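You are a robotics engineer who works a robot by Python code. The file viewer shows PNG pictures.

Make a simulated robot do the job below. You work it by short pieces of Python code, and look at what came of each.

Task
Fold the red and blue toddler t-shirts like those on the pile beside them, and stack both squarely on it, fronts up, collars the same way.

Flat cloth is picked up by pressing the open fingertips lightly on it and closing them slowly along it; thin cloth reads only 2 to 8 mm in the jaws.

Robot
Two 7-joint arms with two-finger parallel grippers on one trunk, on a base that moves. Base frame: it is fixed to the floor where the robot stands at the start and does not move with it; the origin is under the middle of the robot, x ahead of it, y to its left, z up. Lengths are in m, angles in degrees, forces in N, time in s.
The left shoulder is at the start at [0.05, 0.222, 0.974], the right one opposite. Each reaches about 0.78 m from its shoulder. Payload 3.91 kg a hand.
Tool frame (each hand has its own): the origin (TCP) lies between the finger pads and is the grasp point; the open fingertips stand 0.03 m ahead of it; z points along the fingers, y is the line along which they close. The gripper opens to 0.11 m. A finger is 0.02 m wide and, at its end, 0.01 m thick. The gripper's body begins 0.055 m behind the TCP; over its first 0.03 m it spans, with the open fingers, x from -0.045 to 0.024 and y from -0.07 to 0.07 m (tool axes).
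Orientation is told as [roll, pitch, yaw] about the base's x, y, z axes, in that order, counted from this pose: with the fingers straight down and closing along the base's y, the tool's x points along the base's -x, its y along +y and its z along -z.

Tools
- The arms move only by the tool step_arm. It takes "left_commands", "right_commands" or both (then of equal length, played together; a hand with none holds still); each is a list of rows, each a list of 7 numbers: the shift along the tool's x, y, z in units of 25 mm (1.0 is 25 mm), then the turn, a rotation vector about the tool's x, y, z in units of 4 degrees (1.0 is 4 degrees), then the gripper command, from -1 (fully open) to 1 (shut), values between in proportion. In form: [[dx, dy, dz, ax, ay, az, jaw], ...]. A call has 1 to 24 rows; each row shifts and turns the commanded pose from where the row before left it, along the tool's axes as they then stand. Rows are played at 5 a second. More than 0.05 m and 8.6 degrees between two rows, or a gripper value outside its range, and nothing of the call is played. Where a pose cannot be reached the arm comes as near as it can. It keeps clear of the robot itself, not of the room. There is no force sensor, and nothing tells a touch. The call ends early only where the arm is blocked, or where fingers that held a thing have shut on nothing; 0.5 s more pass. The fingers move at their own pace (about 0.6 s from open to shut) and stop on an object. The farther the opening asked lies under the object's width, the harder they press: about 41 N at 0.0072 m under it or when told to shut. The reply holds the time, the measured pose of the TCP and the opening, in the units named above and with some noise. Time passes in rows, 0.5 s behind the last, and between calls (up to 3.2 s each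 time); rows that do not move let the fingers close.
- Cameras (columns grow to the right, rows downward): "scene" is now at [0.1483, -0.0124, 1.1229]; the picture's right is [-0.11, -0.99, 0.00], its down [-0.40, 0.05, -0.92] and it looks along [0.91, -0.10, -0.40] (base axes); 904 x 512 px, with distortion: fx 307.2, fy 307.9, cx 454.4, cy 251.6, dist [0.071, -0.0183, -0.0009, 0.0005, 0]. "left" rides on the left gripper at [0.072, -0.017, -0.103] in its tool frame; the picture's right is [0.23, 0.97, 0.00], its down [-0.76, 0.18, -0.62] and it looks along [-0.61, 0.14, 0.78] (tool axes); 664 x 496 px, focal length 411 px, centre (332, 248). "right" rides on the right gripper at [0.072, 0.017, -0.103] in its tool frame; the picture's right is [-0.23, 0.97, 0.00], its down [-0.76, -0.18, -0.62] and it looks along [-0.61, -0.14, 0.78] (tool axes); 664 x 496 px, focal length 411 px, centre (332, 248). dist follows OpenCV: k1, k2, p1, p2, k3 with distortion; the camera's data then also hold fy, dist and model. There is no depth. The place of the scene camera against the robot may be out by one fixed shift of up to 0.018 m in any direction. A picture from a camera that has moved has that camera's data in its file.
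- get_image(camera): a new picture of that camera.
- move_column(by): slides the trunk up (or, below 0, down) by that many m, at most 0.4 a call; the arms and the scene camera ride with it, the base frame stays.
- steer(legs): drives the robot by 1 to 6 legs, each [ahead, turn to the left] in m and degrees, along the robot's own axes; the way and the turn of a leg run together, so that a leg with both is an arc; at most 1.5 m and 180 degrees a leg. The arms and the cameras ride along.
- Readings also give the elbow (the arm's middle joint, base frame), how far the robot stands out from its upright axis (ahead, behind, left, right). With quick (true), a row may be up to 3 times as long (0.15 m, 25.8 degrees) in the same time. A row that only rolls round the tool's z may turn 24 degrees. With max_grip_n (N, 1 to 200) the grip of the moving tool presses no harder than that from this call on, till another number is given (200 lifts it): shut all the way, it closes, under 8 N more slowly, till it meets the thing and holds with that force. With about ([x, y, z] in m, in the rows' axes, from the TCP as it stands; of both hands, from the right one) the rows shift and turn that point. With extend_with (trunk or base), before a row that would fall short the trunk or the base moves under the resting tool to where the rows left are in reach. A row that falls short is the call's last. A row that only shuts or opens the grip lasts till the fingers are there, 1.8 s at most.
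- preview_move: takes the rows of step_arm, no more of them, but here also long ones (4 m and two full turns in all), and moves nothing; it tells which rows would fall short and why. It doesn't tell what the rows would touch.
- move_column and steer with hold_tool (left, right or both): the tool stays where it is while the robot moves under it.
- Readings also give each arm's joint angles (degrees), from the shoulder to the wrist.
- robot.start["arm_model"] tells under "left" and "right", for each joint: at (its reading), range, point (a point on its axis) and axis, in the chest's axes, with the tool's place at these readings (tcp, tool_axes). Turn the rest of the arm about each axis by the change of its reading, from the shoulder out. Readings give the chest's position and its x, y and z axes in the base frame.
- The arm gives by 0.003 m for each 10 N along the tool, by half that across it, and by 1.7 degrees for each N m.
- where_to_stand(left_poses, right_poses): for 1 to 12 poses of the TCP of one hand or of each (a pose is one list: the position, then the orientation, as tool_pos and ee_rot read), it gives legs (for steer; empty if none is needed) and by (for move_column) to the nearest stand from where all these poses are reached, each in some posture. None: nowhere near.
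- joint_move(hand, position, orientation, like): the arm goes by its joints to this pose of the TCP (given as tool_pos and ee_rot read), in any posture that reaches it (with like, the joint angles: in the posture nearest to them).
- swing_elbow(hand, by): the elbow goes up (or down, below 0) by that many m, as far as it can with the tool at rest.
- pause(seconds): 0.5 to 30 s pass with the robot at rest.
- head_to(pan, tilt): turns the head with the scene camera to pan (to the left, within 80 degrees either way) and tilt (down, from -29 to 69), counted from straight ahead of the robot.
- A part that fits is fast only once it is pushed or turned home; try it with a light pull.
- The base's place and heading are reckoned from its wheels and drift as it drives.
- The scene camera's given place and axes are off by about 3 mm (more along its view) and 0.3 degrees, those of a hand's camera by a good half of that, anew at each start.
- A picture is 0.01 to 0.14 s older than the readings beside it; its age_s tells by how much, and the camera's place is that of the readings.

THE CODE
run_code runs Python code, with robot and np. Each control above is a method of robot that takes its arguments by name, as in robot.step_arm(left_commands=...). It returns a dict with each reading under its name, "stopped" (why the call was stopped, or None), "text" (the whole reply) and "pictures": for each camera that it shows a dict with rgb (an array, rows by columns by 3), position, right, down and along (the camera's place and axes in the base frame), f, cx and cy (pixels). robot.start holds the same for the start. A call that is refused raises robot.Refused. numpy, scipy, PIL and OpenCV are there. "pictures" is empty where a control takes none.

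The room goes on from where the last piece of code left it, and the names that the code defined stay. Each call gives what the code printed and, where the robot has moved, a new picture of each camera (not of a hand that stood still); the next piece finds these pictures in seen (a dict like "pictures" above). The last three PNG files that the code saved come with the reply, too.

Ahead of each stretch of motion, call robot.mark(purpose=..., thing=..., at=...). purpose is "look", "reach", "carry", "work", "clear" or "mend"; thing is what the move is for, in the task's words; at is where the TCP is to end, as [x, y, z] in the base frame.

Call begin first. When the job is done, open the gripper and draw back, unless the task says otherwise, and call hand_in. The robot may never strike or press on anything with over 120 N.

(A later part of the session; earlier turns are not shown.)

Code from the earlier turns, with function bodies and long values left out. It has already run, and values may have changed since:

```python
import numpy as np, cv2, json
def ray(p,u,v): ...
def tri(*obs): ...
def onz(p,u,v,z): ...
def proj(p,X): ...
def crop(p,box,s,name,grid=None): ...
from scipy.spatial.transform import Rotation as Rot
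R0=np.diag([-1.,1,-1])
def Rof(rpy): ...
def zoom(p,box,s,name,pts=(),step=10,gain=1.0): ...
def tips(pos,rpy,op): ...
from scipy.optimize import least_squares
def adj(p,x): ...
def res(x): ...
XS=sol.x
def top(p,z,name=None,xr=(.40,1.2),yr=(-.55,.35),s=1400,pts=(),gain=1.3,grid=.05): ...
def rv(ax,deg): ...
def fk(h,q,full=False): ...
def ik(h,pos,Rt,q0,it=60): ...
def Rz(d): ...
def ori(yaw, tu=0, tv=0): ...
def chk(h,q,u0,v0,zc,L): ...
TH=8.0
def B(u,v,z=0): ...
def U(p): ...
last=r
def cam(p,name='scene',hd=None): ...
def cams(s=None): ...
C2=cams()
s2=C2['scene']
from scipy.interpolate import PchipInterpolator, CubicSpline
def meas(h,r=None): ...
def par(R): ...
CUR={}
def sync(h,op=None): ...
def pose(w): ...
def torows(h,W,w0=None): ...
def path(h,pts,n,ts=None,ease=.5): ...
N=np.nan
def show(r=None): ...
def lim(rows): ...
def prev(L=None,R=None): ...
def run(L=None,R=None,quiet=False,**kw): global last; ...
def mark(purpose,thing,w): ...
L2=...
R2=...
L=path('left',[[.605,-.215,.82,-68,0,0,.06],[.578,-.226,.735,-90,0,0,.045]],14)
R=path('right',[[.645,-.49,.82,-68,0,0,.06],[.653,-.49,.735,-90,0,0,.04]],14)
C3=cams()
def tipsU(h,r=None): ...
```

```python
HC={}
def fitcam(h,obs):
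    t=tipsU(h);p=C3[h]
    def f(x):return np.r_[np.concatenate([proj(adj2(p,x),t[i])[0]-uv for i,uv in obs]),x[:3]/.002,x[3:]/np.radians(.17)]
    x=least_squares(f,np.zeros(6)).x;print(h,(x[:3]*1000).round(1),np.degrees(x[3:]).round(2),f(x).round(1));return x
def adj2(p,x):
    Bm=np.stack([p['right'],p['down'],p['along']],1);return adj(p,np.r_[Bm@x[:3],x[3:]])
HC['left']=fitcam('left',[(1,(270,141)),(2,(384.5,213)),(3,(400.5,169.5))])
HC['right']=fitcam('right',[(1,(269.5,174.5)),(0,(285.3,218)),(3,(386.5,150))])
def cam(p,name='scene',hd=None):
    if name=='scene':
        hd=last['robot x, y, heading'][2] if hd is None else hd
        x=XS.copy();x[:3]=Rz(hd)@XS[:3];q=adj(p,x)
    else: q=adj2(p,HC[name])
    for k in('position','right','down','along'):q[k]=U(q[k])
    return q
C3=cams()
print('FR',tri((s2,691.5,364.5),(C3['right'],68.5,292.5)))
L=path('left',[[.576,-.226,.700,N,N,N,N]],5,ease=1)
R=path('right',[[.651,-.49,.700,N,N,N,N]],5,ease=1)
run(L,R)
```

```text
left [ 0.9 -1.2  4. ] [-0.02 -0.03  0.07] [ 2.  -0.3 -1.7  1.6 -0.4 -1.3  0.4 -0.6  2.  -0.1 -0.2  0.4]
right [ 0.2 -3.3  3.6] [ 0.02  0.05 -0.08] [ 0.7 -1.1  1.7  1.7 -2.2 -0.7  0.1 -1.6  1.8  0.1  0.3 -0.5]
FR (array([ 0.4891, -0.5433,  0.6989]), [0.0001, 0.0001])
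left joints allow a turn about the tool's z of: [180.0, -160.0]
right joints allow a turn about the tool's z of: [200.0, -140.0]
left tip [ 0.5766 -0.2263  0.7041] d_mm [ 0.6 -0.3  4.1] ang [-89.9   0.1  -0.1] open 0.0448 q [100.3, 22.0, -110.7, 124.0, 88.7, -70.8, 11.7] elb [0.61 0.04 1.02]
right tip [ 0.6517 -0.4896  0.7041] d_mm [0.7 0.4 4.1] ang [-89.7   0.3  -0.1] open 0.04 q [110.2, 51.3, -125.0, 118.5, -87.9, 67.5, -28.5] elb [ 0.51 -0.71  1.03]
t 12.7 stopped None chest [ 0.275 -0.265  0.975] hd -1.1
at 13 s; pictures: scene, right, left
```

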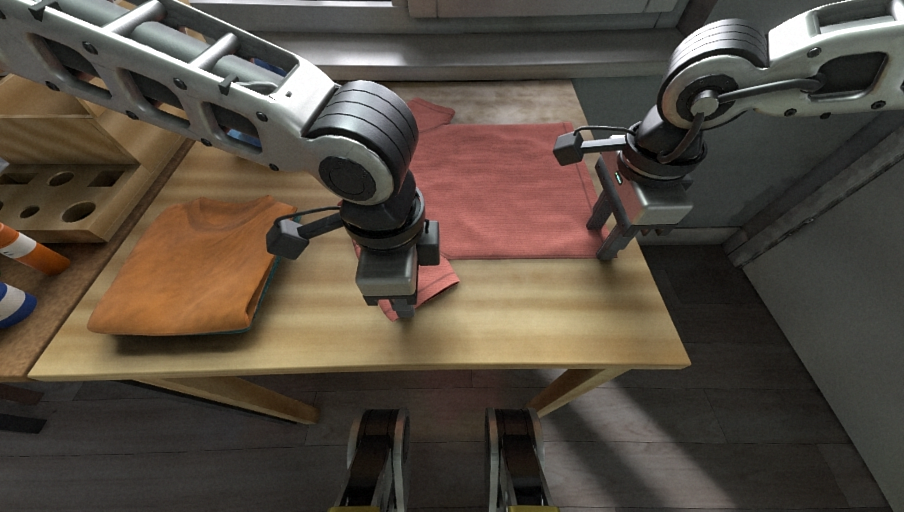

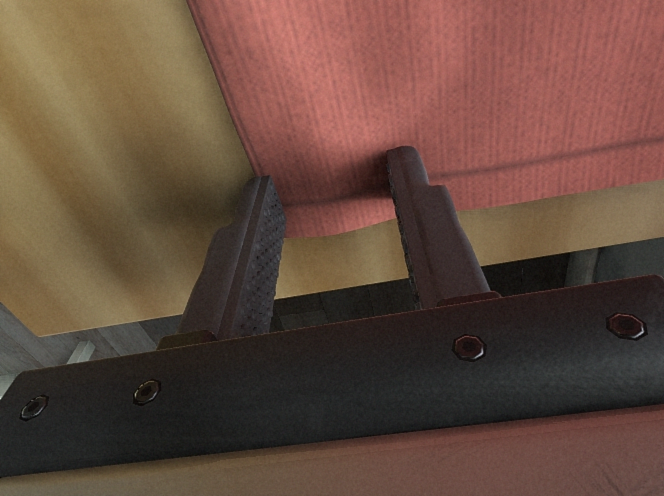

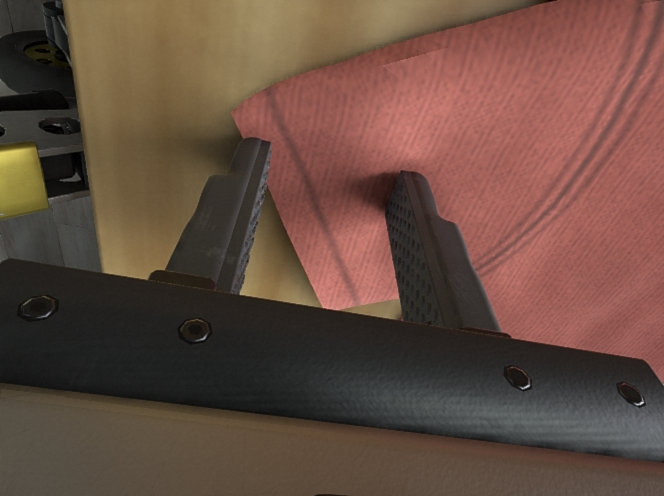

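```python
ZT=.704
def pinch(h,z,n=6,shift=(0,0)):
    w=CUR[h].copy();o0=w[6];W=[]
    ops=list(np.linspace(o0,.015,n)[1:])+[0,0]
    for o in ops:
        x=w.copy();x[2]=z;x[6]=o;f=(o0-max(o,.004))/(o0-.004);x[0]+=shift[0]*f;x[1]+=shift[1]*f;W.append(x)
    return np.array(W)
mark('work','red t-shirt: pinch near sleeve and hem corner',[.576,-.226,.72,-90,0,0,0])
run(pinch('left',.7022),pinch('right',.7022))
run(path('left',[[.568,N,.722,N,N,N,N]],3),path('right',[[.643,N,.722,N,N,N,N]],3))
```

```text
left joints allow a turn about the tool's z of: [180.0, -160.0]
right joints allow a turn about the tool's z of: [200.0, -140.0]
left tip [ 0.5761 -0.2266  0.7043] d_mm [ 0.1 -0.6  2.1] ang [-90.    0.4   0.1] open 0.0032 q [100.5, 21.8, -110.6, 124.2, 88.5, -71.0, 12.2] elb [0.61 0.04 1.02]
right tip [ 0.6515 -0.4896  0.7046] d_mm [0.5 0.4 2.4] ang [-90.1   0.3   0.1] open 0.0048 q [110.3, 51.6, -124.9, 118.7, -87.9, 67.6, -28.2] elb [ 0.51 -0.72  1.03]
t 19.7 stopped None chest [ 0.276 -0.265  0.975] hd -1.1
left joints allow a turn about the tool's z of: [180.0, -160.0]
right joints allow a turn about the tool's z of: [200.0, -140.0]
left tip [ 0.5683 -0.226   0.7223] d_mm [ 0.3 -0.   0.3] ang [-90.   -0.1   0.1] open 0.0032 q [102.3, 22.4, -108.3, 126.0, 91.6, -72.6, 12.8] elb [0.61 0.05 1.03]
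right tip [ 0.6426 -0.4901  0.7228] d_mm [-0.4 -0.1  0.8] ang [-90.1   0.1  -0. ] open 0.0046 q [112.8, 53.2, -123.7, 121.2, -86.0, 70.3, -27.8] elb [ 0.5  -0.72  1.04]
t 20.9 stopped None chest [ 0.276 -0.265  0.974] hd -1.1
at 21 s; pictures: scene, right, left
```

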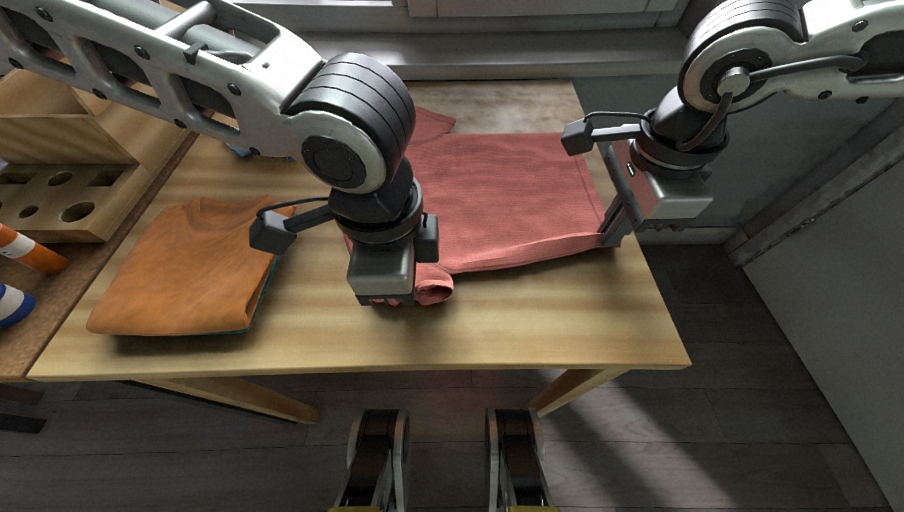

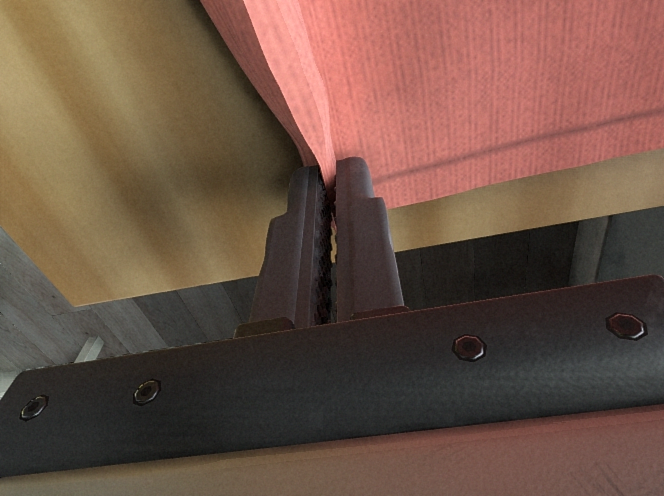

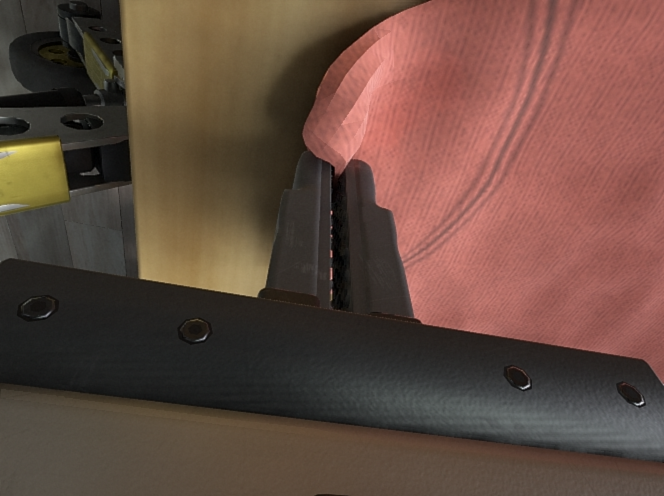

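```python
def run(L=None,R=None,quiet=False,**kw):
    global last
    n=len(L if L is not None else R)
    for i in range(0,n,24):
        k={}
        if L is not None:k['left_commands']=torows('left',L[i:i+24])
        if R is not None:k['right_commands']=torows('right',R[i:i+24])
        last=robot.step_arm(**k,**kw)
        if L is not None:CUR['left']=np.array(L[i:i+24][-1])
        if R is not None:CUR['right']=np.array(R[i:i+24][-1])
        extra=[l for l in last['text'].split('\n') if not l.startswith(('time_s','left_','right_','trunk travel','robot x','stands out','chest ','head pan','left joints allow','right joints allow'))]
        if extra:print('\n'.join(extra))
        if last['stopped']:print('STOPPED',last['stopped']);break
    if not quiet:show()
    return last
mark('work','red t-shirt: draw it nearer',[.476,-.226,.722,-90,0,0,0])
run(path('left',[[.476,N,.722,N,N,N,N]],8,ease=1),path('right',[[.549,N,.720,N,N,N,N]],8,ease=1))
def look(names=('scene',)):
    o={}
    for n in names:
        g=robot.get_image(camera=n);o[n]=cam(g['pictures'][n],n)
    return o
C=look();top(C['scene'],.708,'a.png',xr=(.40,1.1),yr=(-.6,.22),s=1500);
```

```text
left tip [ 0.4763 -0.2255  0.7222] d_mm [0.3 0.5 0.2] ang [-89.9  -0.    0.2] open 0.0032 q [102.7, 15.1, -106.9, 140.6, 87.5, -72.1, 35.3] elb [0.62 0.01 1.03]
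right tip [ 0.5488 -0.4898  0.7201] d_mm [-0.2  0.2  0.1] ang [-90.    0.1  -0. ] open 0.0046 q [113.0, 63.7, -124.0, 141.8, -94.3, 74.0, -15.4] elb [ 0.46 -0.75  1.02]
t 22.8 stopped None chest [ 0.276 -0.265  0.974] hd -1.1
at 23 s; pictures: scene, right, left, a.png
```

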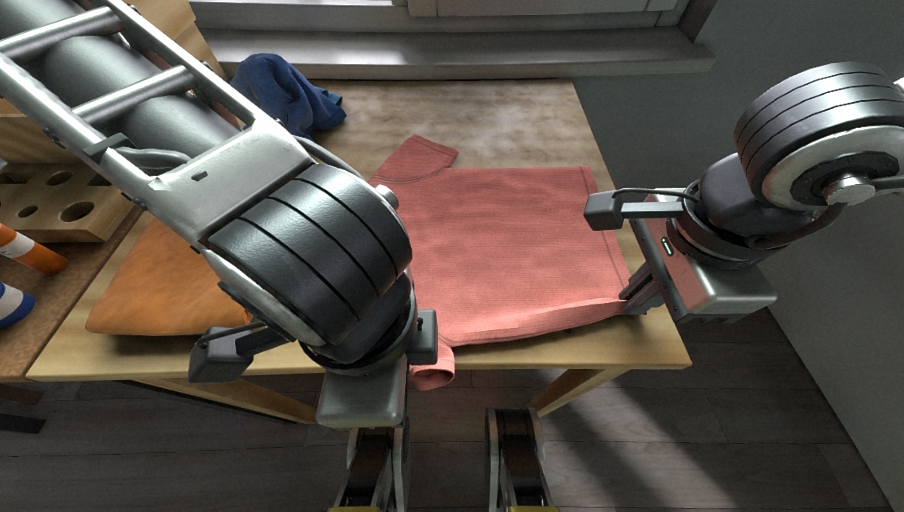

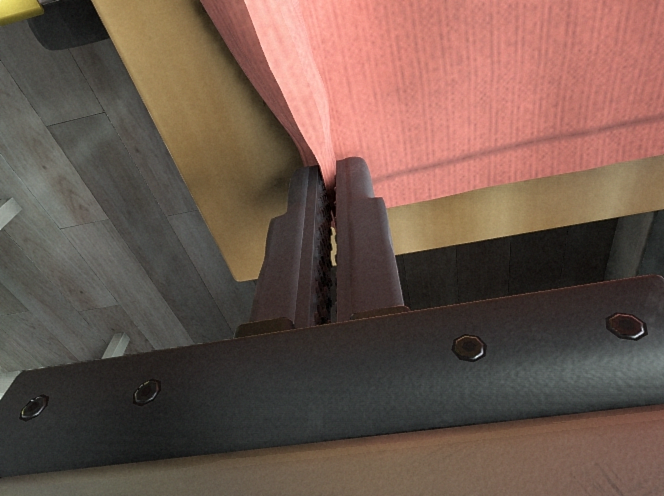

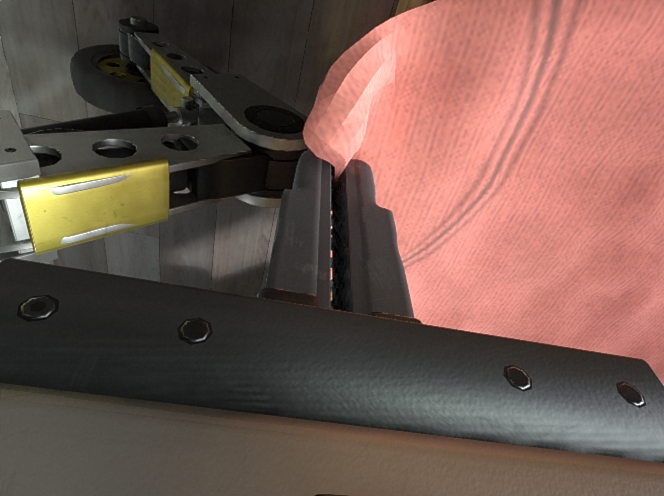

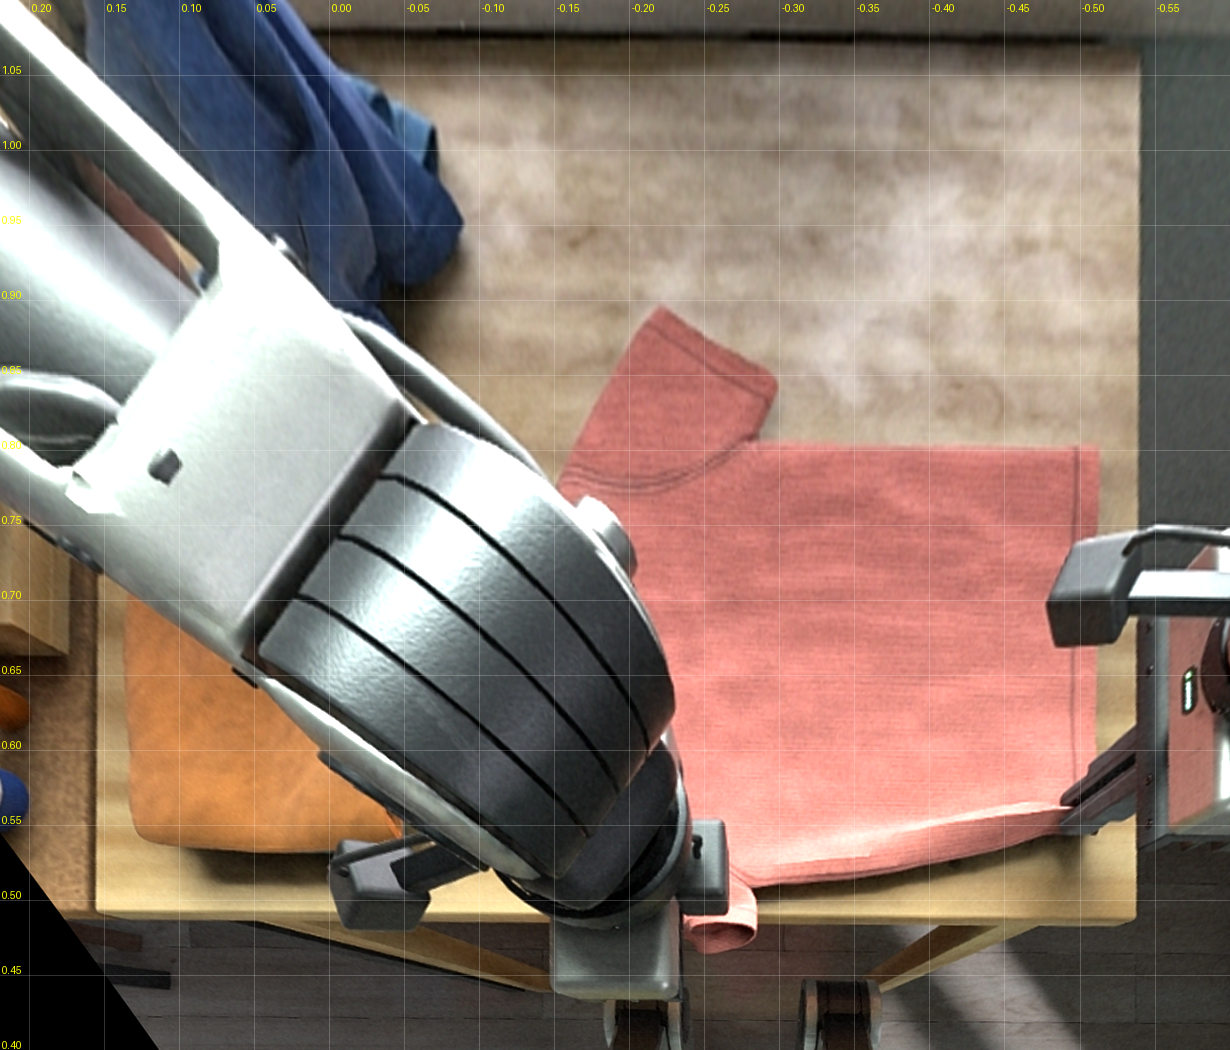

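```python
def arc(h,u1,z1,ztop,tu1,n,v1=None):
    w=CUR[h].copy();W=[];t=np.arange(1,n+1)/n;t=.5*t+.5*(3*t*t-2*t**3)
    for s in t:
        x=w.copy();a=np.pi*s;f=.35*s+.65*(1-np.cos(a))/2
        x[0]=w[0]+(u1-w[0])*f;zb=w[2]+(z1-w[2])*f;x[2]=zb+(ztop-(w[2]+z1)/2)*np.sin(a);x[4]=w[4]+(tu1-w[4])*s
        if v1 is not None:x[1]=w[1]+(v1-w[1])*f
        W.append(x)
    return np.array(W)
L=arc('left',.664,.728,.795,-40,14);R=arc('right',.598,.724,.738,-40,14)
mark('work','red t-shirt: fold the near side over',L[-1])
run(L,R)
C=look();top(C['scene'],.71,'a.png',xr=(.45,.95),yr=(-.6,-.02),s=2000);
```

```text
left tip [ 0.664  -0.2261  0.7283] d_mm [ 0.  -0.1  0.3] ang [-90.  -39.9   0.1] open 0.0032 q [86.8, 11.9, -100.9, 65.4, 124.2, -102.1, -35.3] elb [ 0.63 -0.01  0.96]
right tip [ 0.5976 -0.4896  0.7241] d_mm [-0.4  0.4  0.1] ang [-89.9 -39.9   0.2] open 0.0044 q [100.8, 41.1, -121.0, 94.9, -54.2, 93.9, -46.6] elb [ 0.55 -0.68  1.01]
t 26.3 stopped None chest [ 0.276 -0.265  0.975] hd -1.1
at 26 s; pictures: scene, right, left, a.png
```

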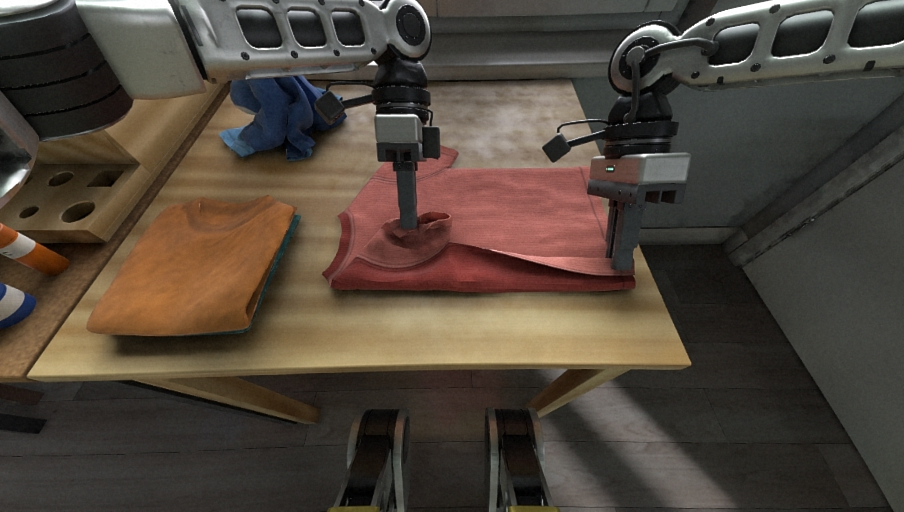

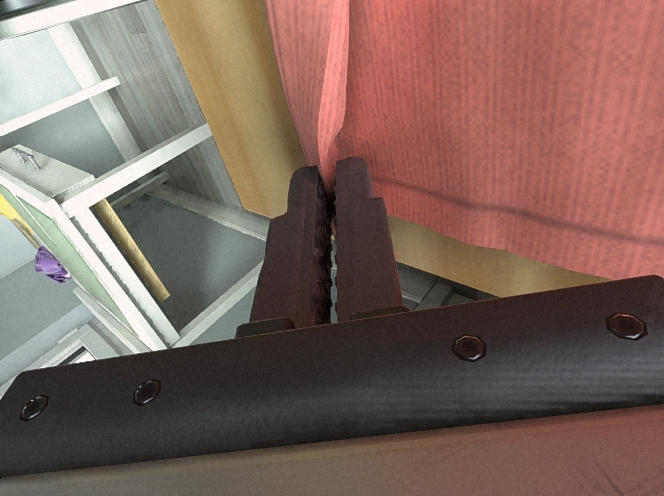

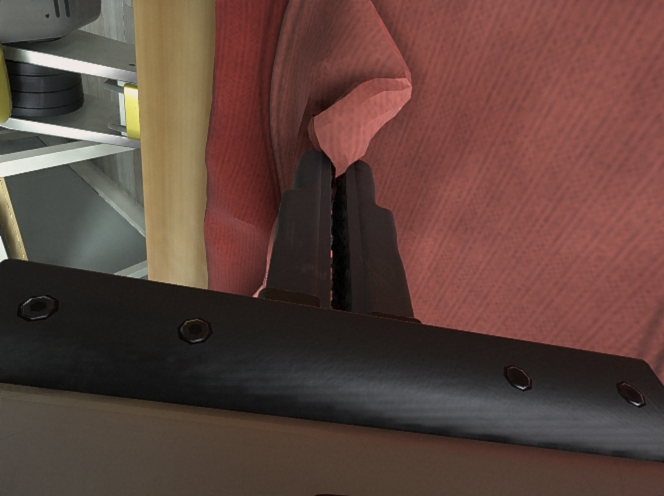

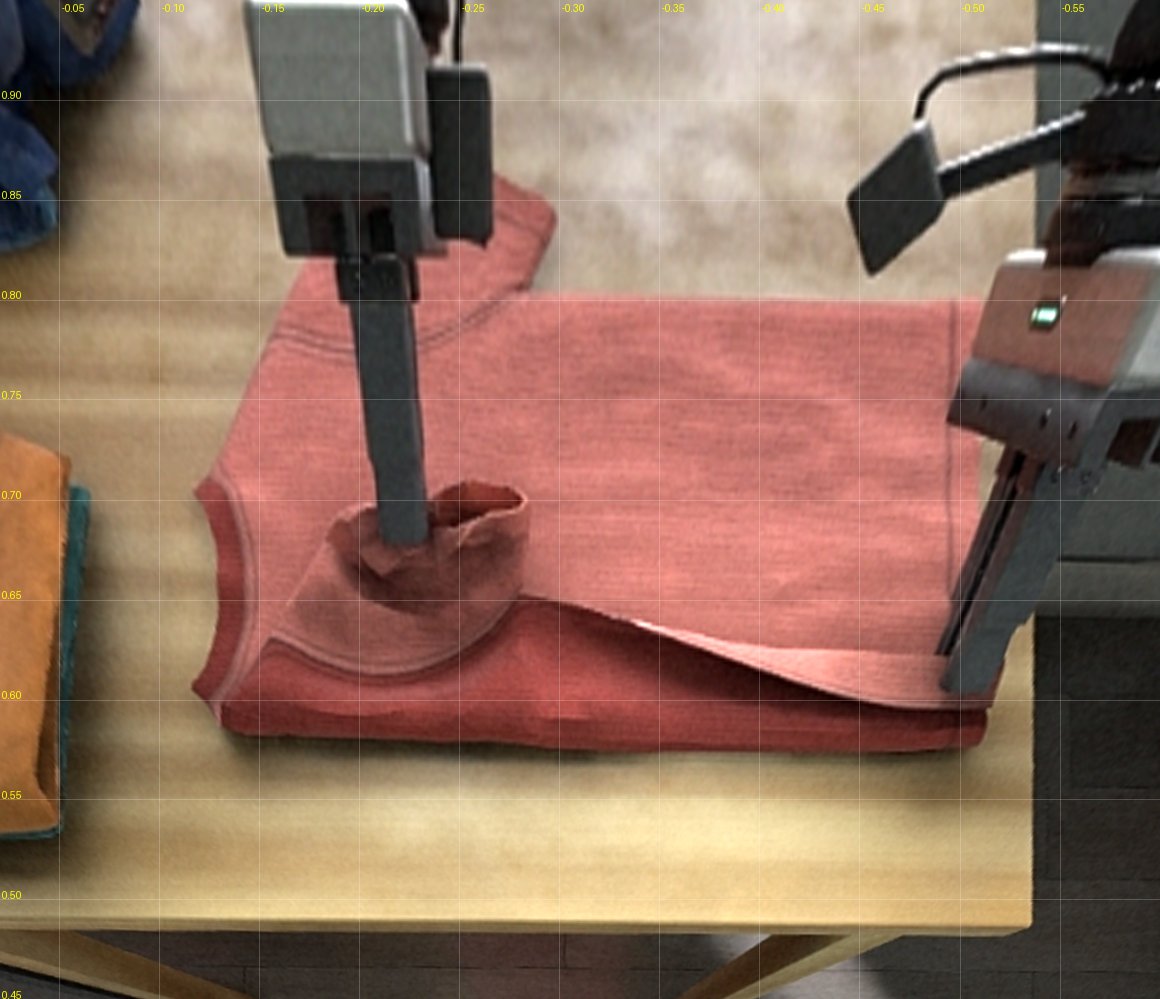

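```python
run(path('left',[[.654,N,.723,N,N,N,N]],2),path('right',[[.596,N,.720,N,N,N,N]],2),quiet=True)
L=path('left',[[.655,N,.724,N,N,N,.016],[.660,N,.725,N,N,N,.026],[.70,N,.728,N,-35,N,.03],[.75,-.23,.76,N,-18,N,.04],[.858,-.237,.745,N,0,N,.045]],16,ts=[.1,.22,.48,.68,1],ease=.2)
R=path('right',[[.597,N,.721,N,N,N,.016],[.602,N,.723,N,N,N,.026],[.635,N,.724,N,-35,N,.03],[.68,-.492,.755,N,-18,N,.036],[.774,-.495,.745,N,0,N,.038]],16,ts=[.1,.22,.48,.68,1],ease=.2)
prev(L,R)
mark('reach','red t-shirt: far sleeve and hem corner',[.858,-.237,.704,-90,0,0,0])
run(L,R)
C=look(('scene','left','right'));top(C['scene'],.71,'a.png',xr=(.45,.95),yr=(-.6,-.02),s=2000);
```

```text
{'left_commands': (np.float64(0.022), np.float64(6.9)), 'right_commands': (np.float64(0.021), np.float64(6.9))}
every row is in reach
left tip [ 0.8583 -0.2369  0.7456] d_mm [0.3 0.1 0.6] ang [-90.1  -0.   -0.2] open 0.0452 q [93.9, 1.2, -103.1, 41.7, 102.5, -84.2, -49.4] elb [ 0.63 -0.06  0.99]
right tip [ 0.7743 -0.495   0.7451] d_mm [ 0.3 -0.   0.1] ang [-90.1   0.1  -0.1] open 0.036 q [106.8, 38.9, -117.1, 86.9, -75.8, 74.8, -48.1] elb [ 0.55 -0.67  1.04]
t 31.3 stopped None chest [ 0.276 -0.265  0.974] hd -1.1
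at 31 s; pictures: scene, right, left, a.png
```

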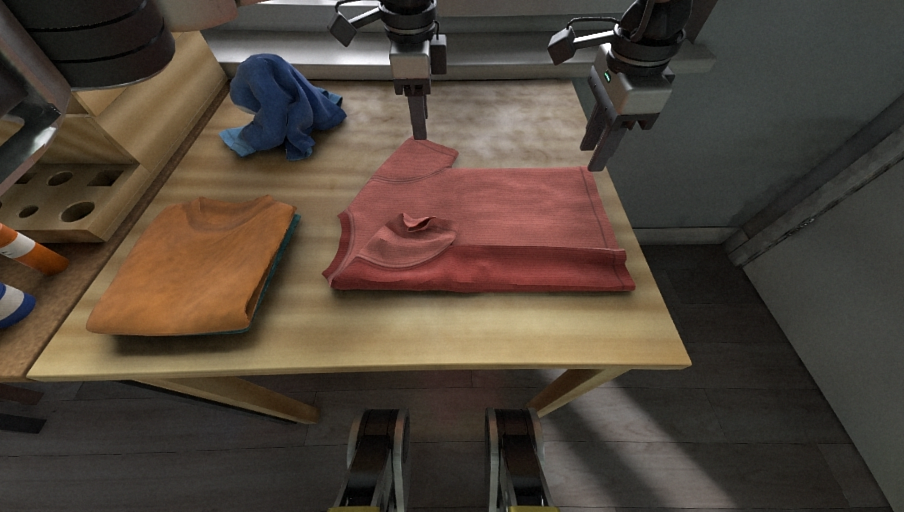

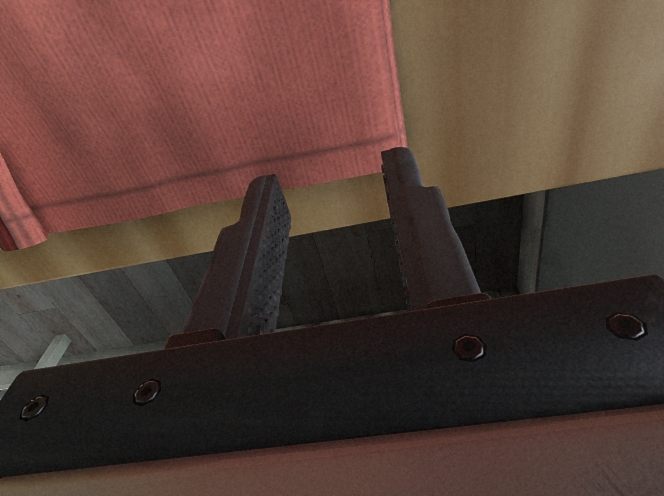

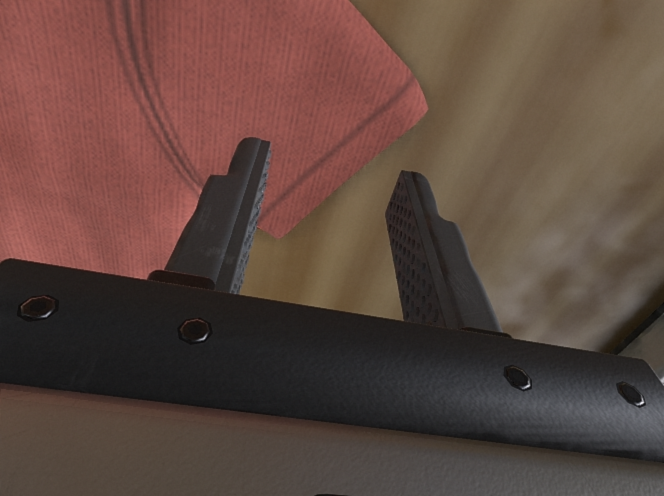

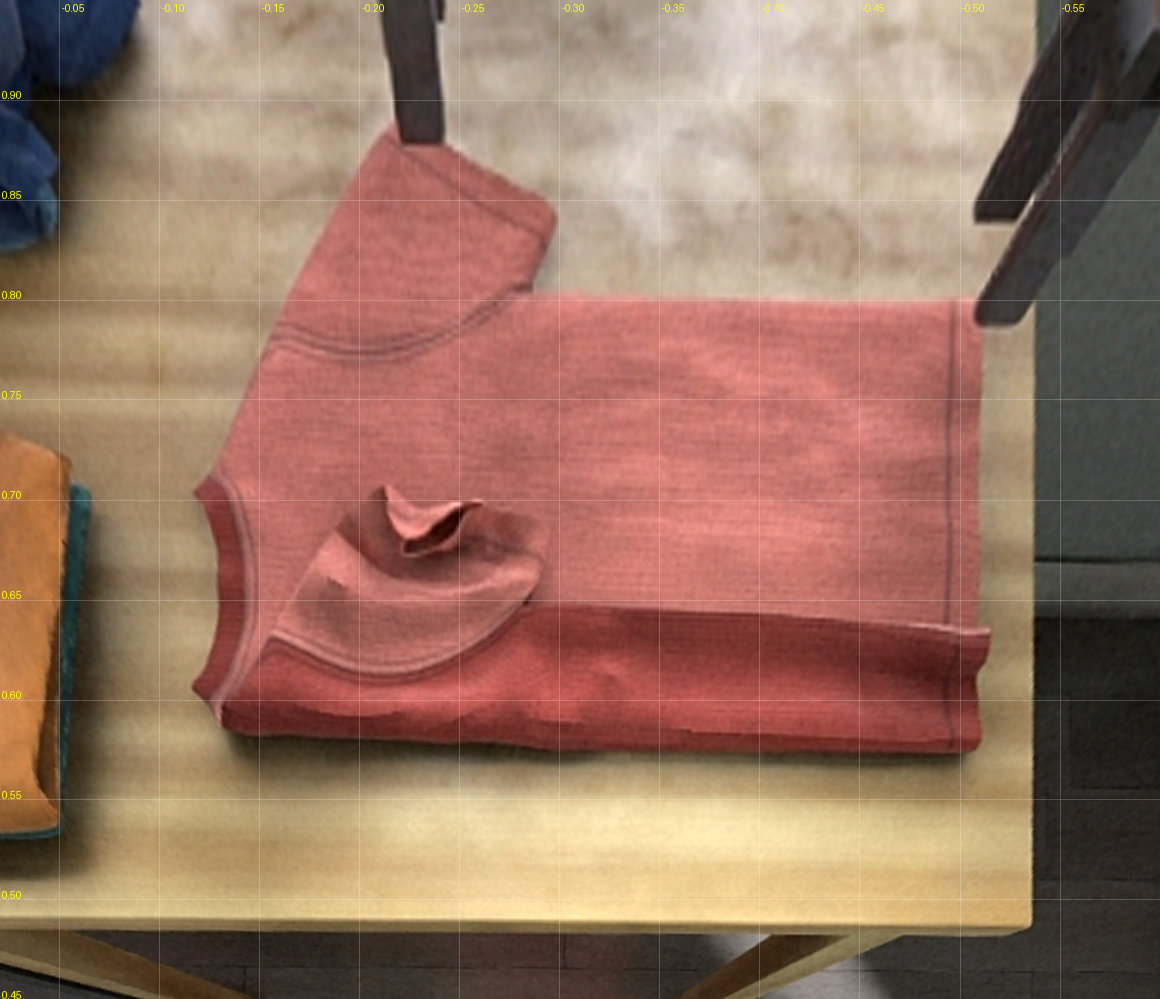

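```python
zoom(C['scene'],(320,180,480,300),8,'a.png',gain=1.3)
zoom(C['scene'],(540,210,660,300),8,'b.png',gain=1.3)
top(C['left'],.709,'c.png',xr=(.72,.95),yr=(-.4,-.12),s=3000,grid=.02);
```

```text
at 31 s; pictures: a.png, b.png, c.png
```

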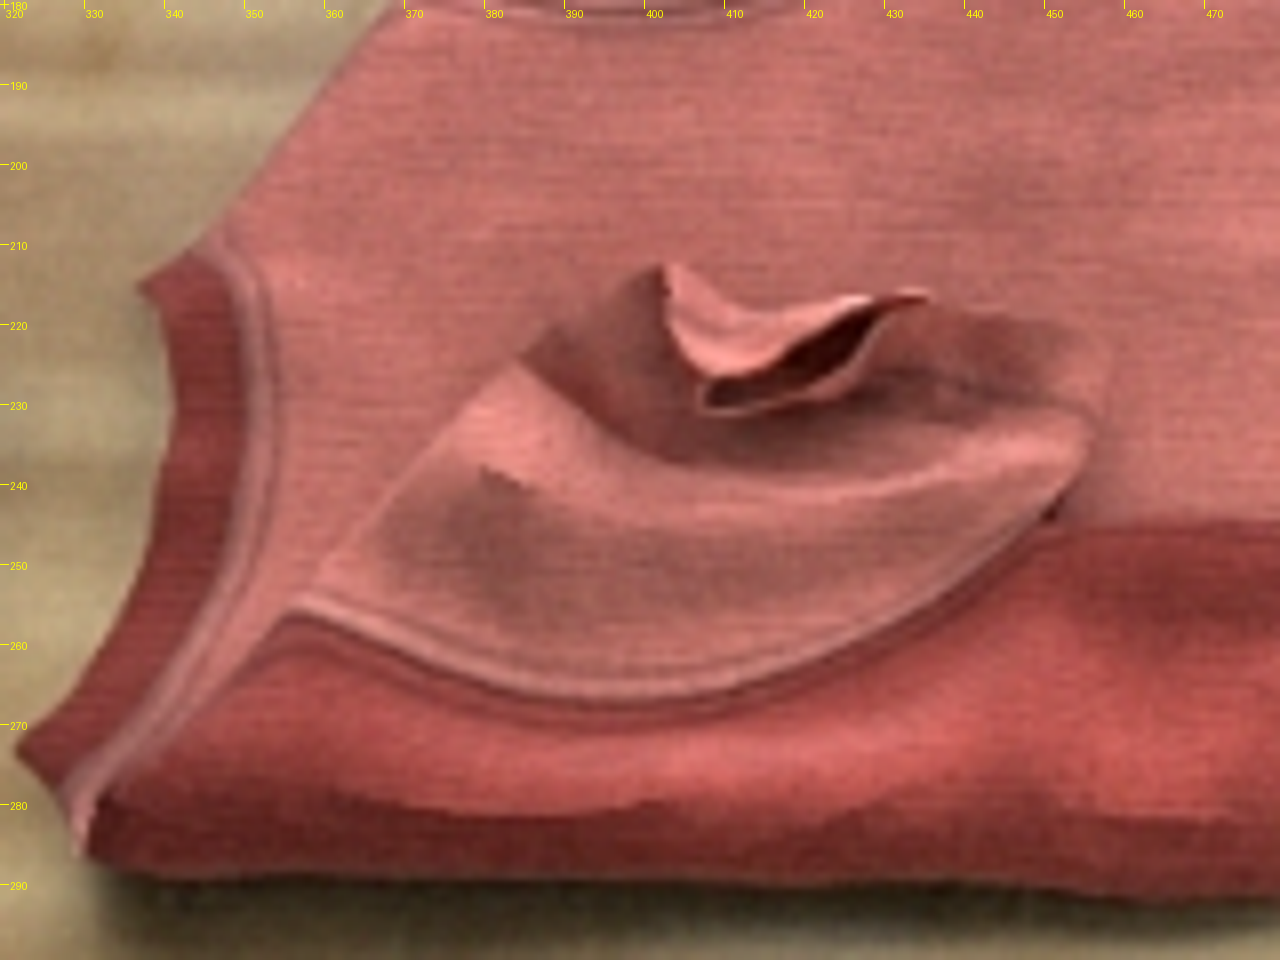

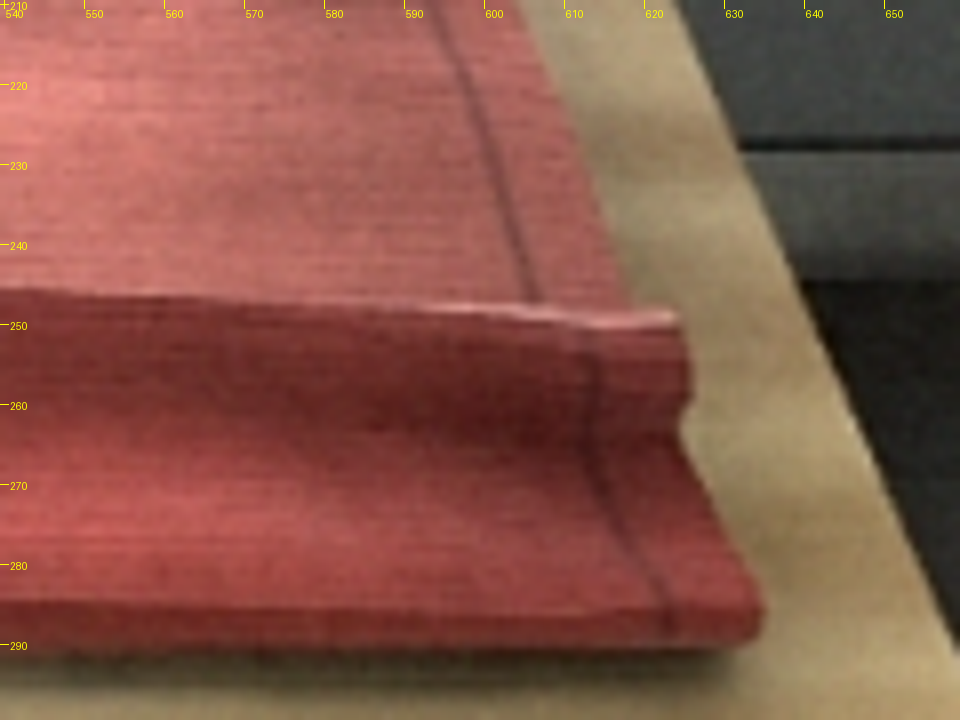

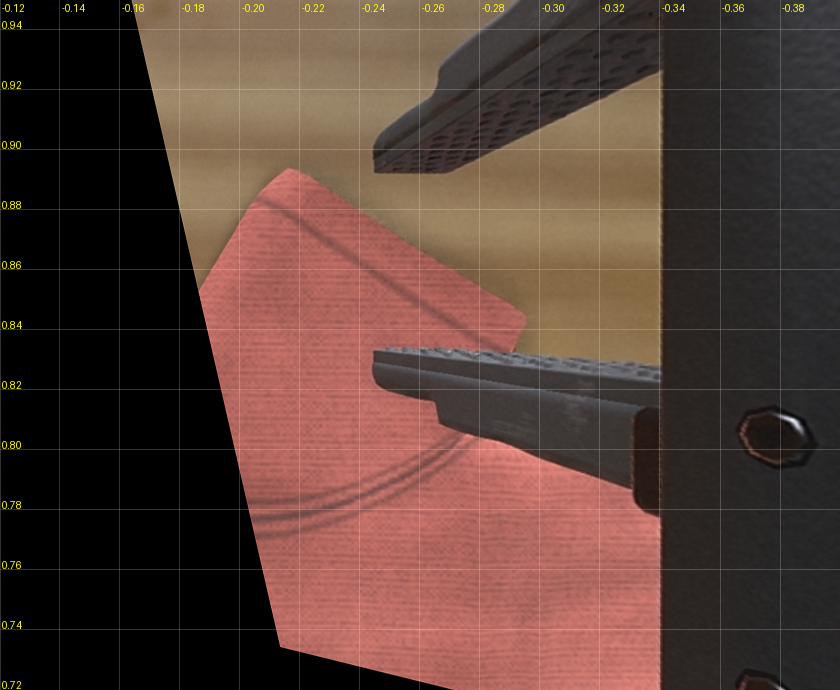

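```python
L=path('left',[[.77,-.232,.772,N,0,N,.025],[.66,-.226,.765,N,3,N,.012],[.632,-.224,.74,N,4,N,.012],[.632,-.224,.7075,N,4,N,.012]],14,ts=[.27,.55,.74,1])
mark('work','red t-shirt: smooth the folded sleeve',[.67,-.228,.71,-90,4,0,0])
run(L)
def spread(h,op1,du,dv,z1,n=7):
    w=CUR[h].copy();W=[]
    for f in np.arange(1,n+1)/n:
        x=w.copy();x[6]=w[6]+(op1-w[6])*f;x[0]+=du*f;x[1]+=dv*f;x[2]=w[2]+(z1-w[2])*f;W.append(x)
    return np.array(W)
run(spread('left',.09,.039,0,.7098))
```

```text
left tip [ 0.6324 -0.2241  0.708 ] d_mm [ 0.4 -0.1  0.5] ang [-89.9   4.2  -0.2] open 0.0122 q [100.6, 23.2, -110.4, 116.9, 87.2, -71.3, 4.4] elb [0.61 0.05 1.02]
right tip [ 0.7741 -0.4953  0.7452] d_mm [ 0.1 -0.3  0.2] ang [-90.1   0.2  -0.1] open 0.036 q [106.8, 38.9, -117.1, 87.0, -75.9, 74.7, -48.0] elb [ 0.55 -0.67  1.04]
t 34.4 stopped None chest [ 0.276 -0.265  0.975] hd -1.1
left tip [ 0.6718 -0.2242  0.7103] d_mm [ 0.8 -0.2  0.5] ang [-89.9   3.7  -0.2] open 0.0904 q [100.5, 22.7, -110.2, 108.3, 90.5, -71.3, -4.3] elb [0.61 0.05 1.02]
right tip [ 0.7741 -0.4953  0.7452] d_mm [ 0.1 -0.3  0.2] ang [-90.1   0.2  -0.1] open 0.036 q [106.9, 39.0, -117.1, 87.0, -75.8, 74.8, -48.0] elb [ 0.55 -0.67  1.04]
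t 36.4 stopped None chest [ 0.276 -0.265  0.974] hd -1.1
at 36 s; pictures: scene, left
```

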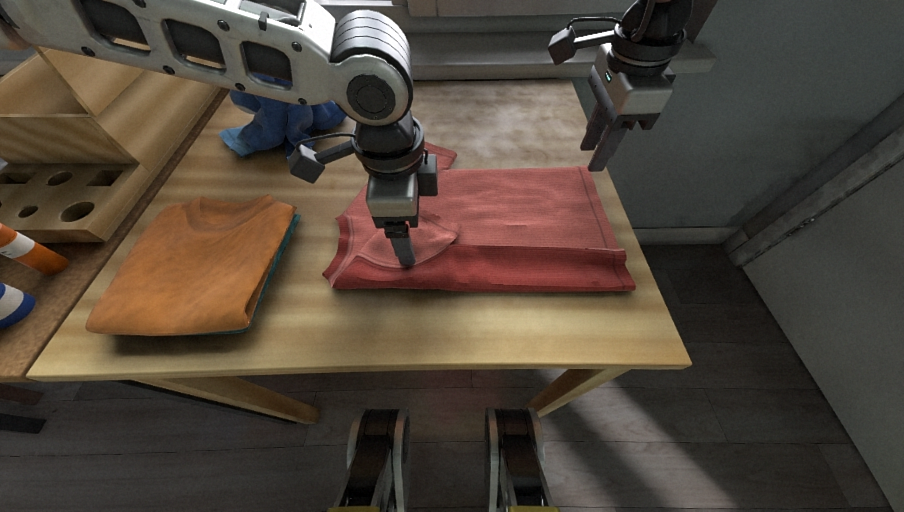

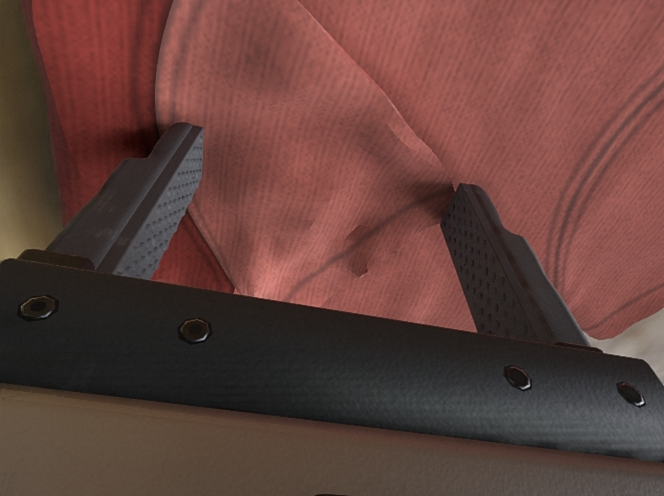

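```python
L=path('left',[[.676,N,.738,N,3,N,.085],[.77,-.229,.755,N,0,N,.055],[.858,-.232,.735,N,0,N,.038],[.860,-.232,.7025,N,0,N,.038]],14,ts=[.17,.47,.76,1])
R=path('right',[[N,N,N,N,N,N,.036],[.778,-.495,.735,N,N,N,N],[.778,-.495,.7025,N,0,N,N]],14,ts=[.55,.76,1])
mark('reach','red t-shirt: far sleeve and hem corner',L[-1])
run(L,R)
mark('work','red t-shirt: pinch far sleeve and hem corner',[.843,-.232,.72,-90,0,0,0])
run(pinch('left',.7022,n=5,shift=(-.016,0)),pinch('right',.7022,n=5,shift=(-.015,0)))
```

```text
left tip [ 0.8606 -0.2318  0.7042] d_mm [0.6 0.2 1.7] ang [-90.1   0.1   0.2] open 0.0374 q [89.7, 0.4, -105.2, 39.5, 101.4, -80.3, -50.8] elb [ 0.63 -0.07  0.97]
right tip [ 0.7778 -0.4951  0.7047] d_mm [-0.2 -0.1  2.2] ang [-90.1   0.1  -0.1] open 0.036 q [101.9, 37.6, -118.1, 84.8, -78.3, 70.5, -48.2] elb [ 0.56 -0.66  1.02]
t 39.7 stopped None chest [ 0.276 -0.265  0.976] hd -1.1
left tip [ 0.8453 -0.2323  0.7041] d_mm [ 1.3 -0.3  1.9] ang [-90.    0.3   0.2] open 0.0044 q [90.8, 4.2, -105.2, 48.7, 100.4, -79.1, -45.4] elb [ 0.63 -0.05  0.97]
right tip [ 0.7639 -0.4946  0.7048] d_mm [0.9 0.4 2.6] ang [-89.9   0.2  -0.1] open 0.0056 q [102.7, 39.5, -118.5, 89.2, -79.5, 70.1, -46.0] elb [ 0.55 -0.67  1.02]
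t 41.2 stopped None chest [ 0.276 -0.265  0.975] hd -1.1
at 41 s; pictures: scene, right, left
```

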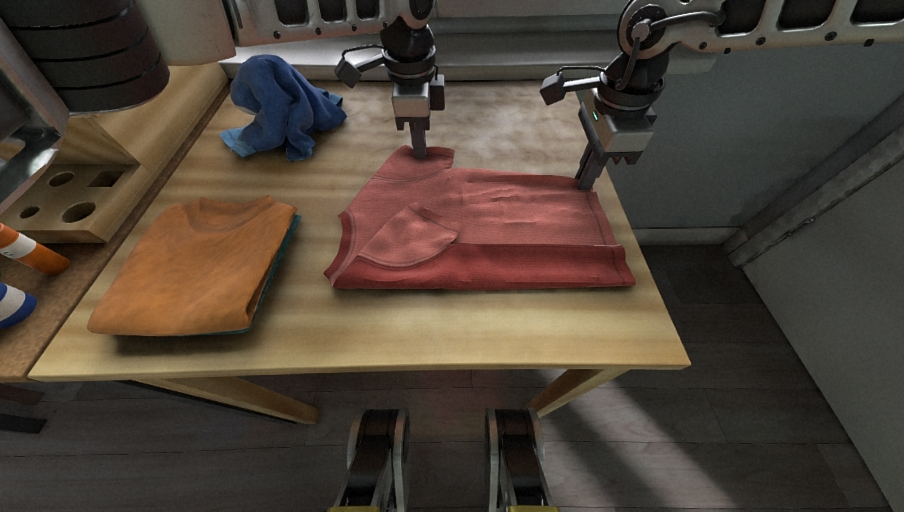

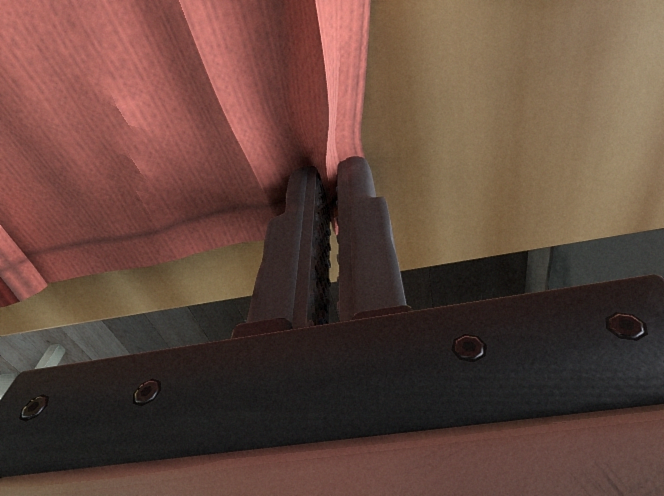

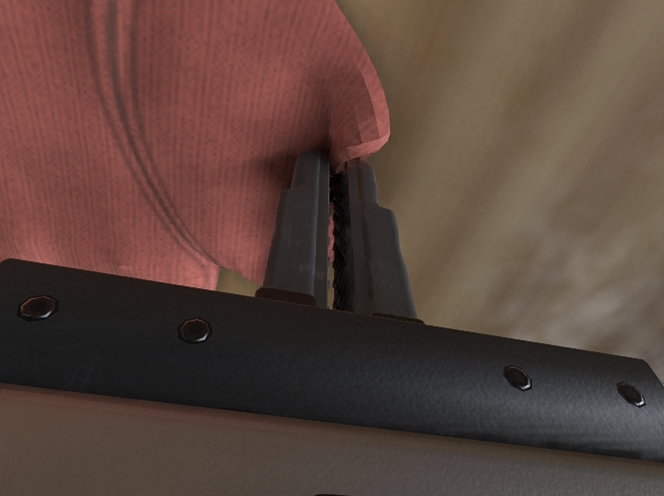

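```python
C=look();top(C['scene'],.71,'a.png',xr=(.45,.95),yr=(-.6,-.02),s=2000,grid=.025);
```

```text
at 41 s; pictures: a.png
```

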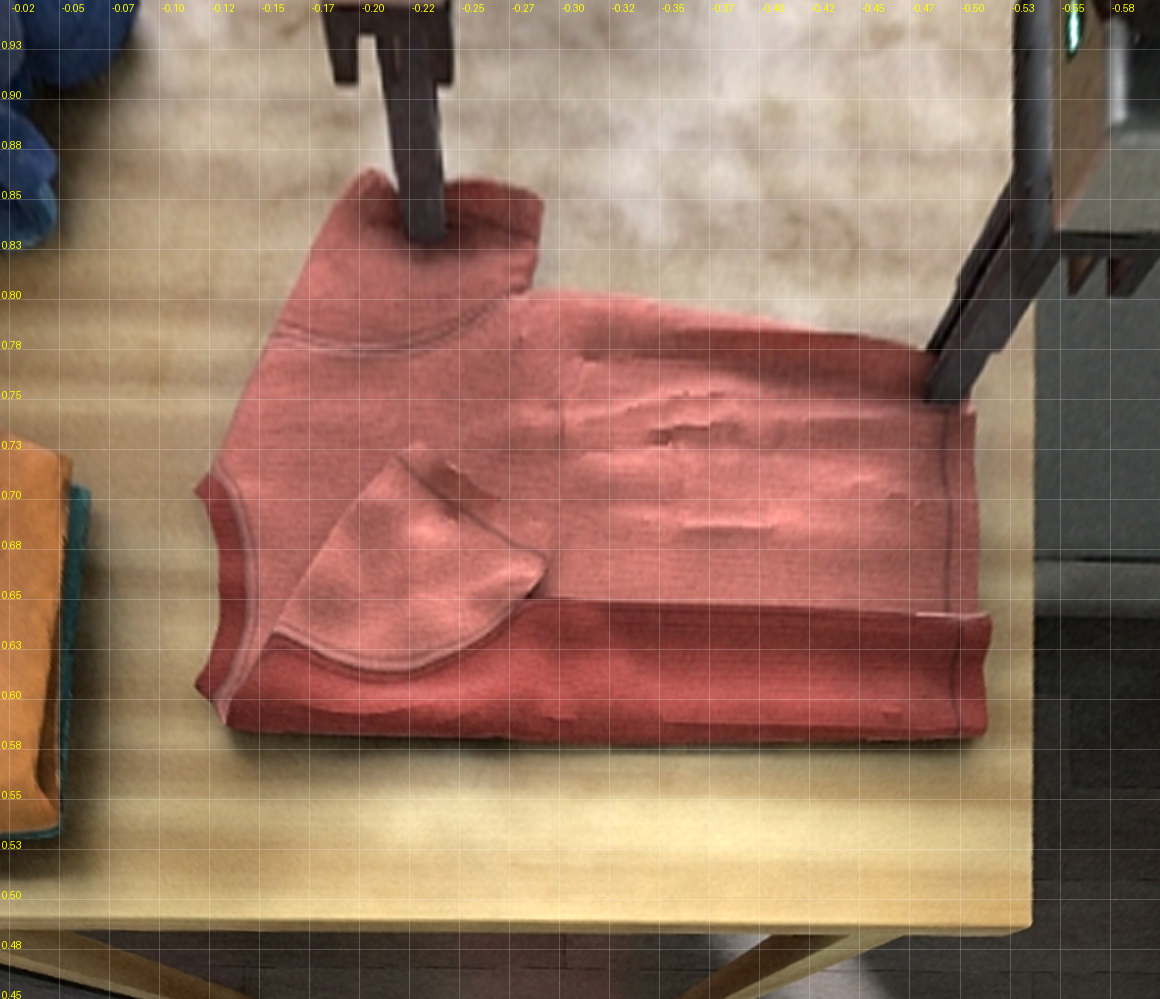

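```python
L=arc('left',.665,.730,.787,35,14);R=arc('right',.721,.722,.735,35,14)
R[:5,0]+=np.array([.001,.002,.003,.003,.002]);R[:3,2]+=.003
prev(L,R)
mark('work','red t-shirt: fold the far side over',L[-1])
run(L,R)
C=look();top(C['scene'],.712,'a.png',xr=(.45,.95),yr=(-.6,-.02),s=2000,grid=.025);
```

```text
{'left_commands': (np.float64(0.024), np.float64(3.1)), 'right_commands': (np.float64(0.009), np.float64(3.1))}
every row is in reach
left tip [ 0.6651 -0.2324  0.73  ] d_mm [ 0.1 -0.4 -0. ] ang [-90.   35.2   0. ] open 0.0042 q [106.5, 14.8, -118.6, 129.2, 54.6, -78.3, 33.9] elb [0.61 0.01 1.05]
right tip [ 0.7212 -0.495   0.7222] d_mm [0.2 0.  0.2] ang [-89.8  35.    0. ] open 0.0036 q [104.6, 59.2, -123.3, 130.2, -135.4, 61.3, -5.0] elb [ 0.48 -0.74  1.01]
t 44.5 stopped None chest [ 0.276 -0.265  0.975] hd -1.1
at 46 s; pictures: scene, right, left, a.png
```

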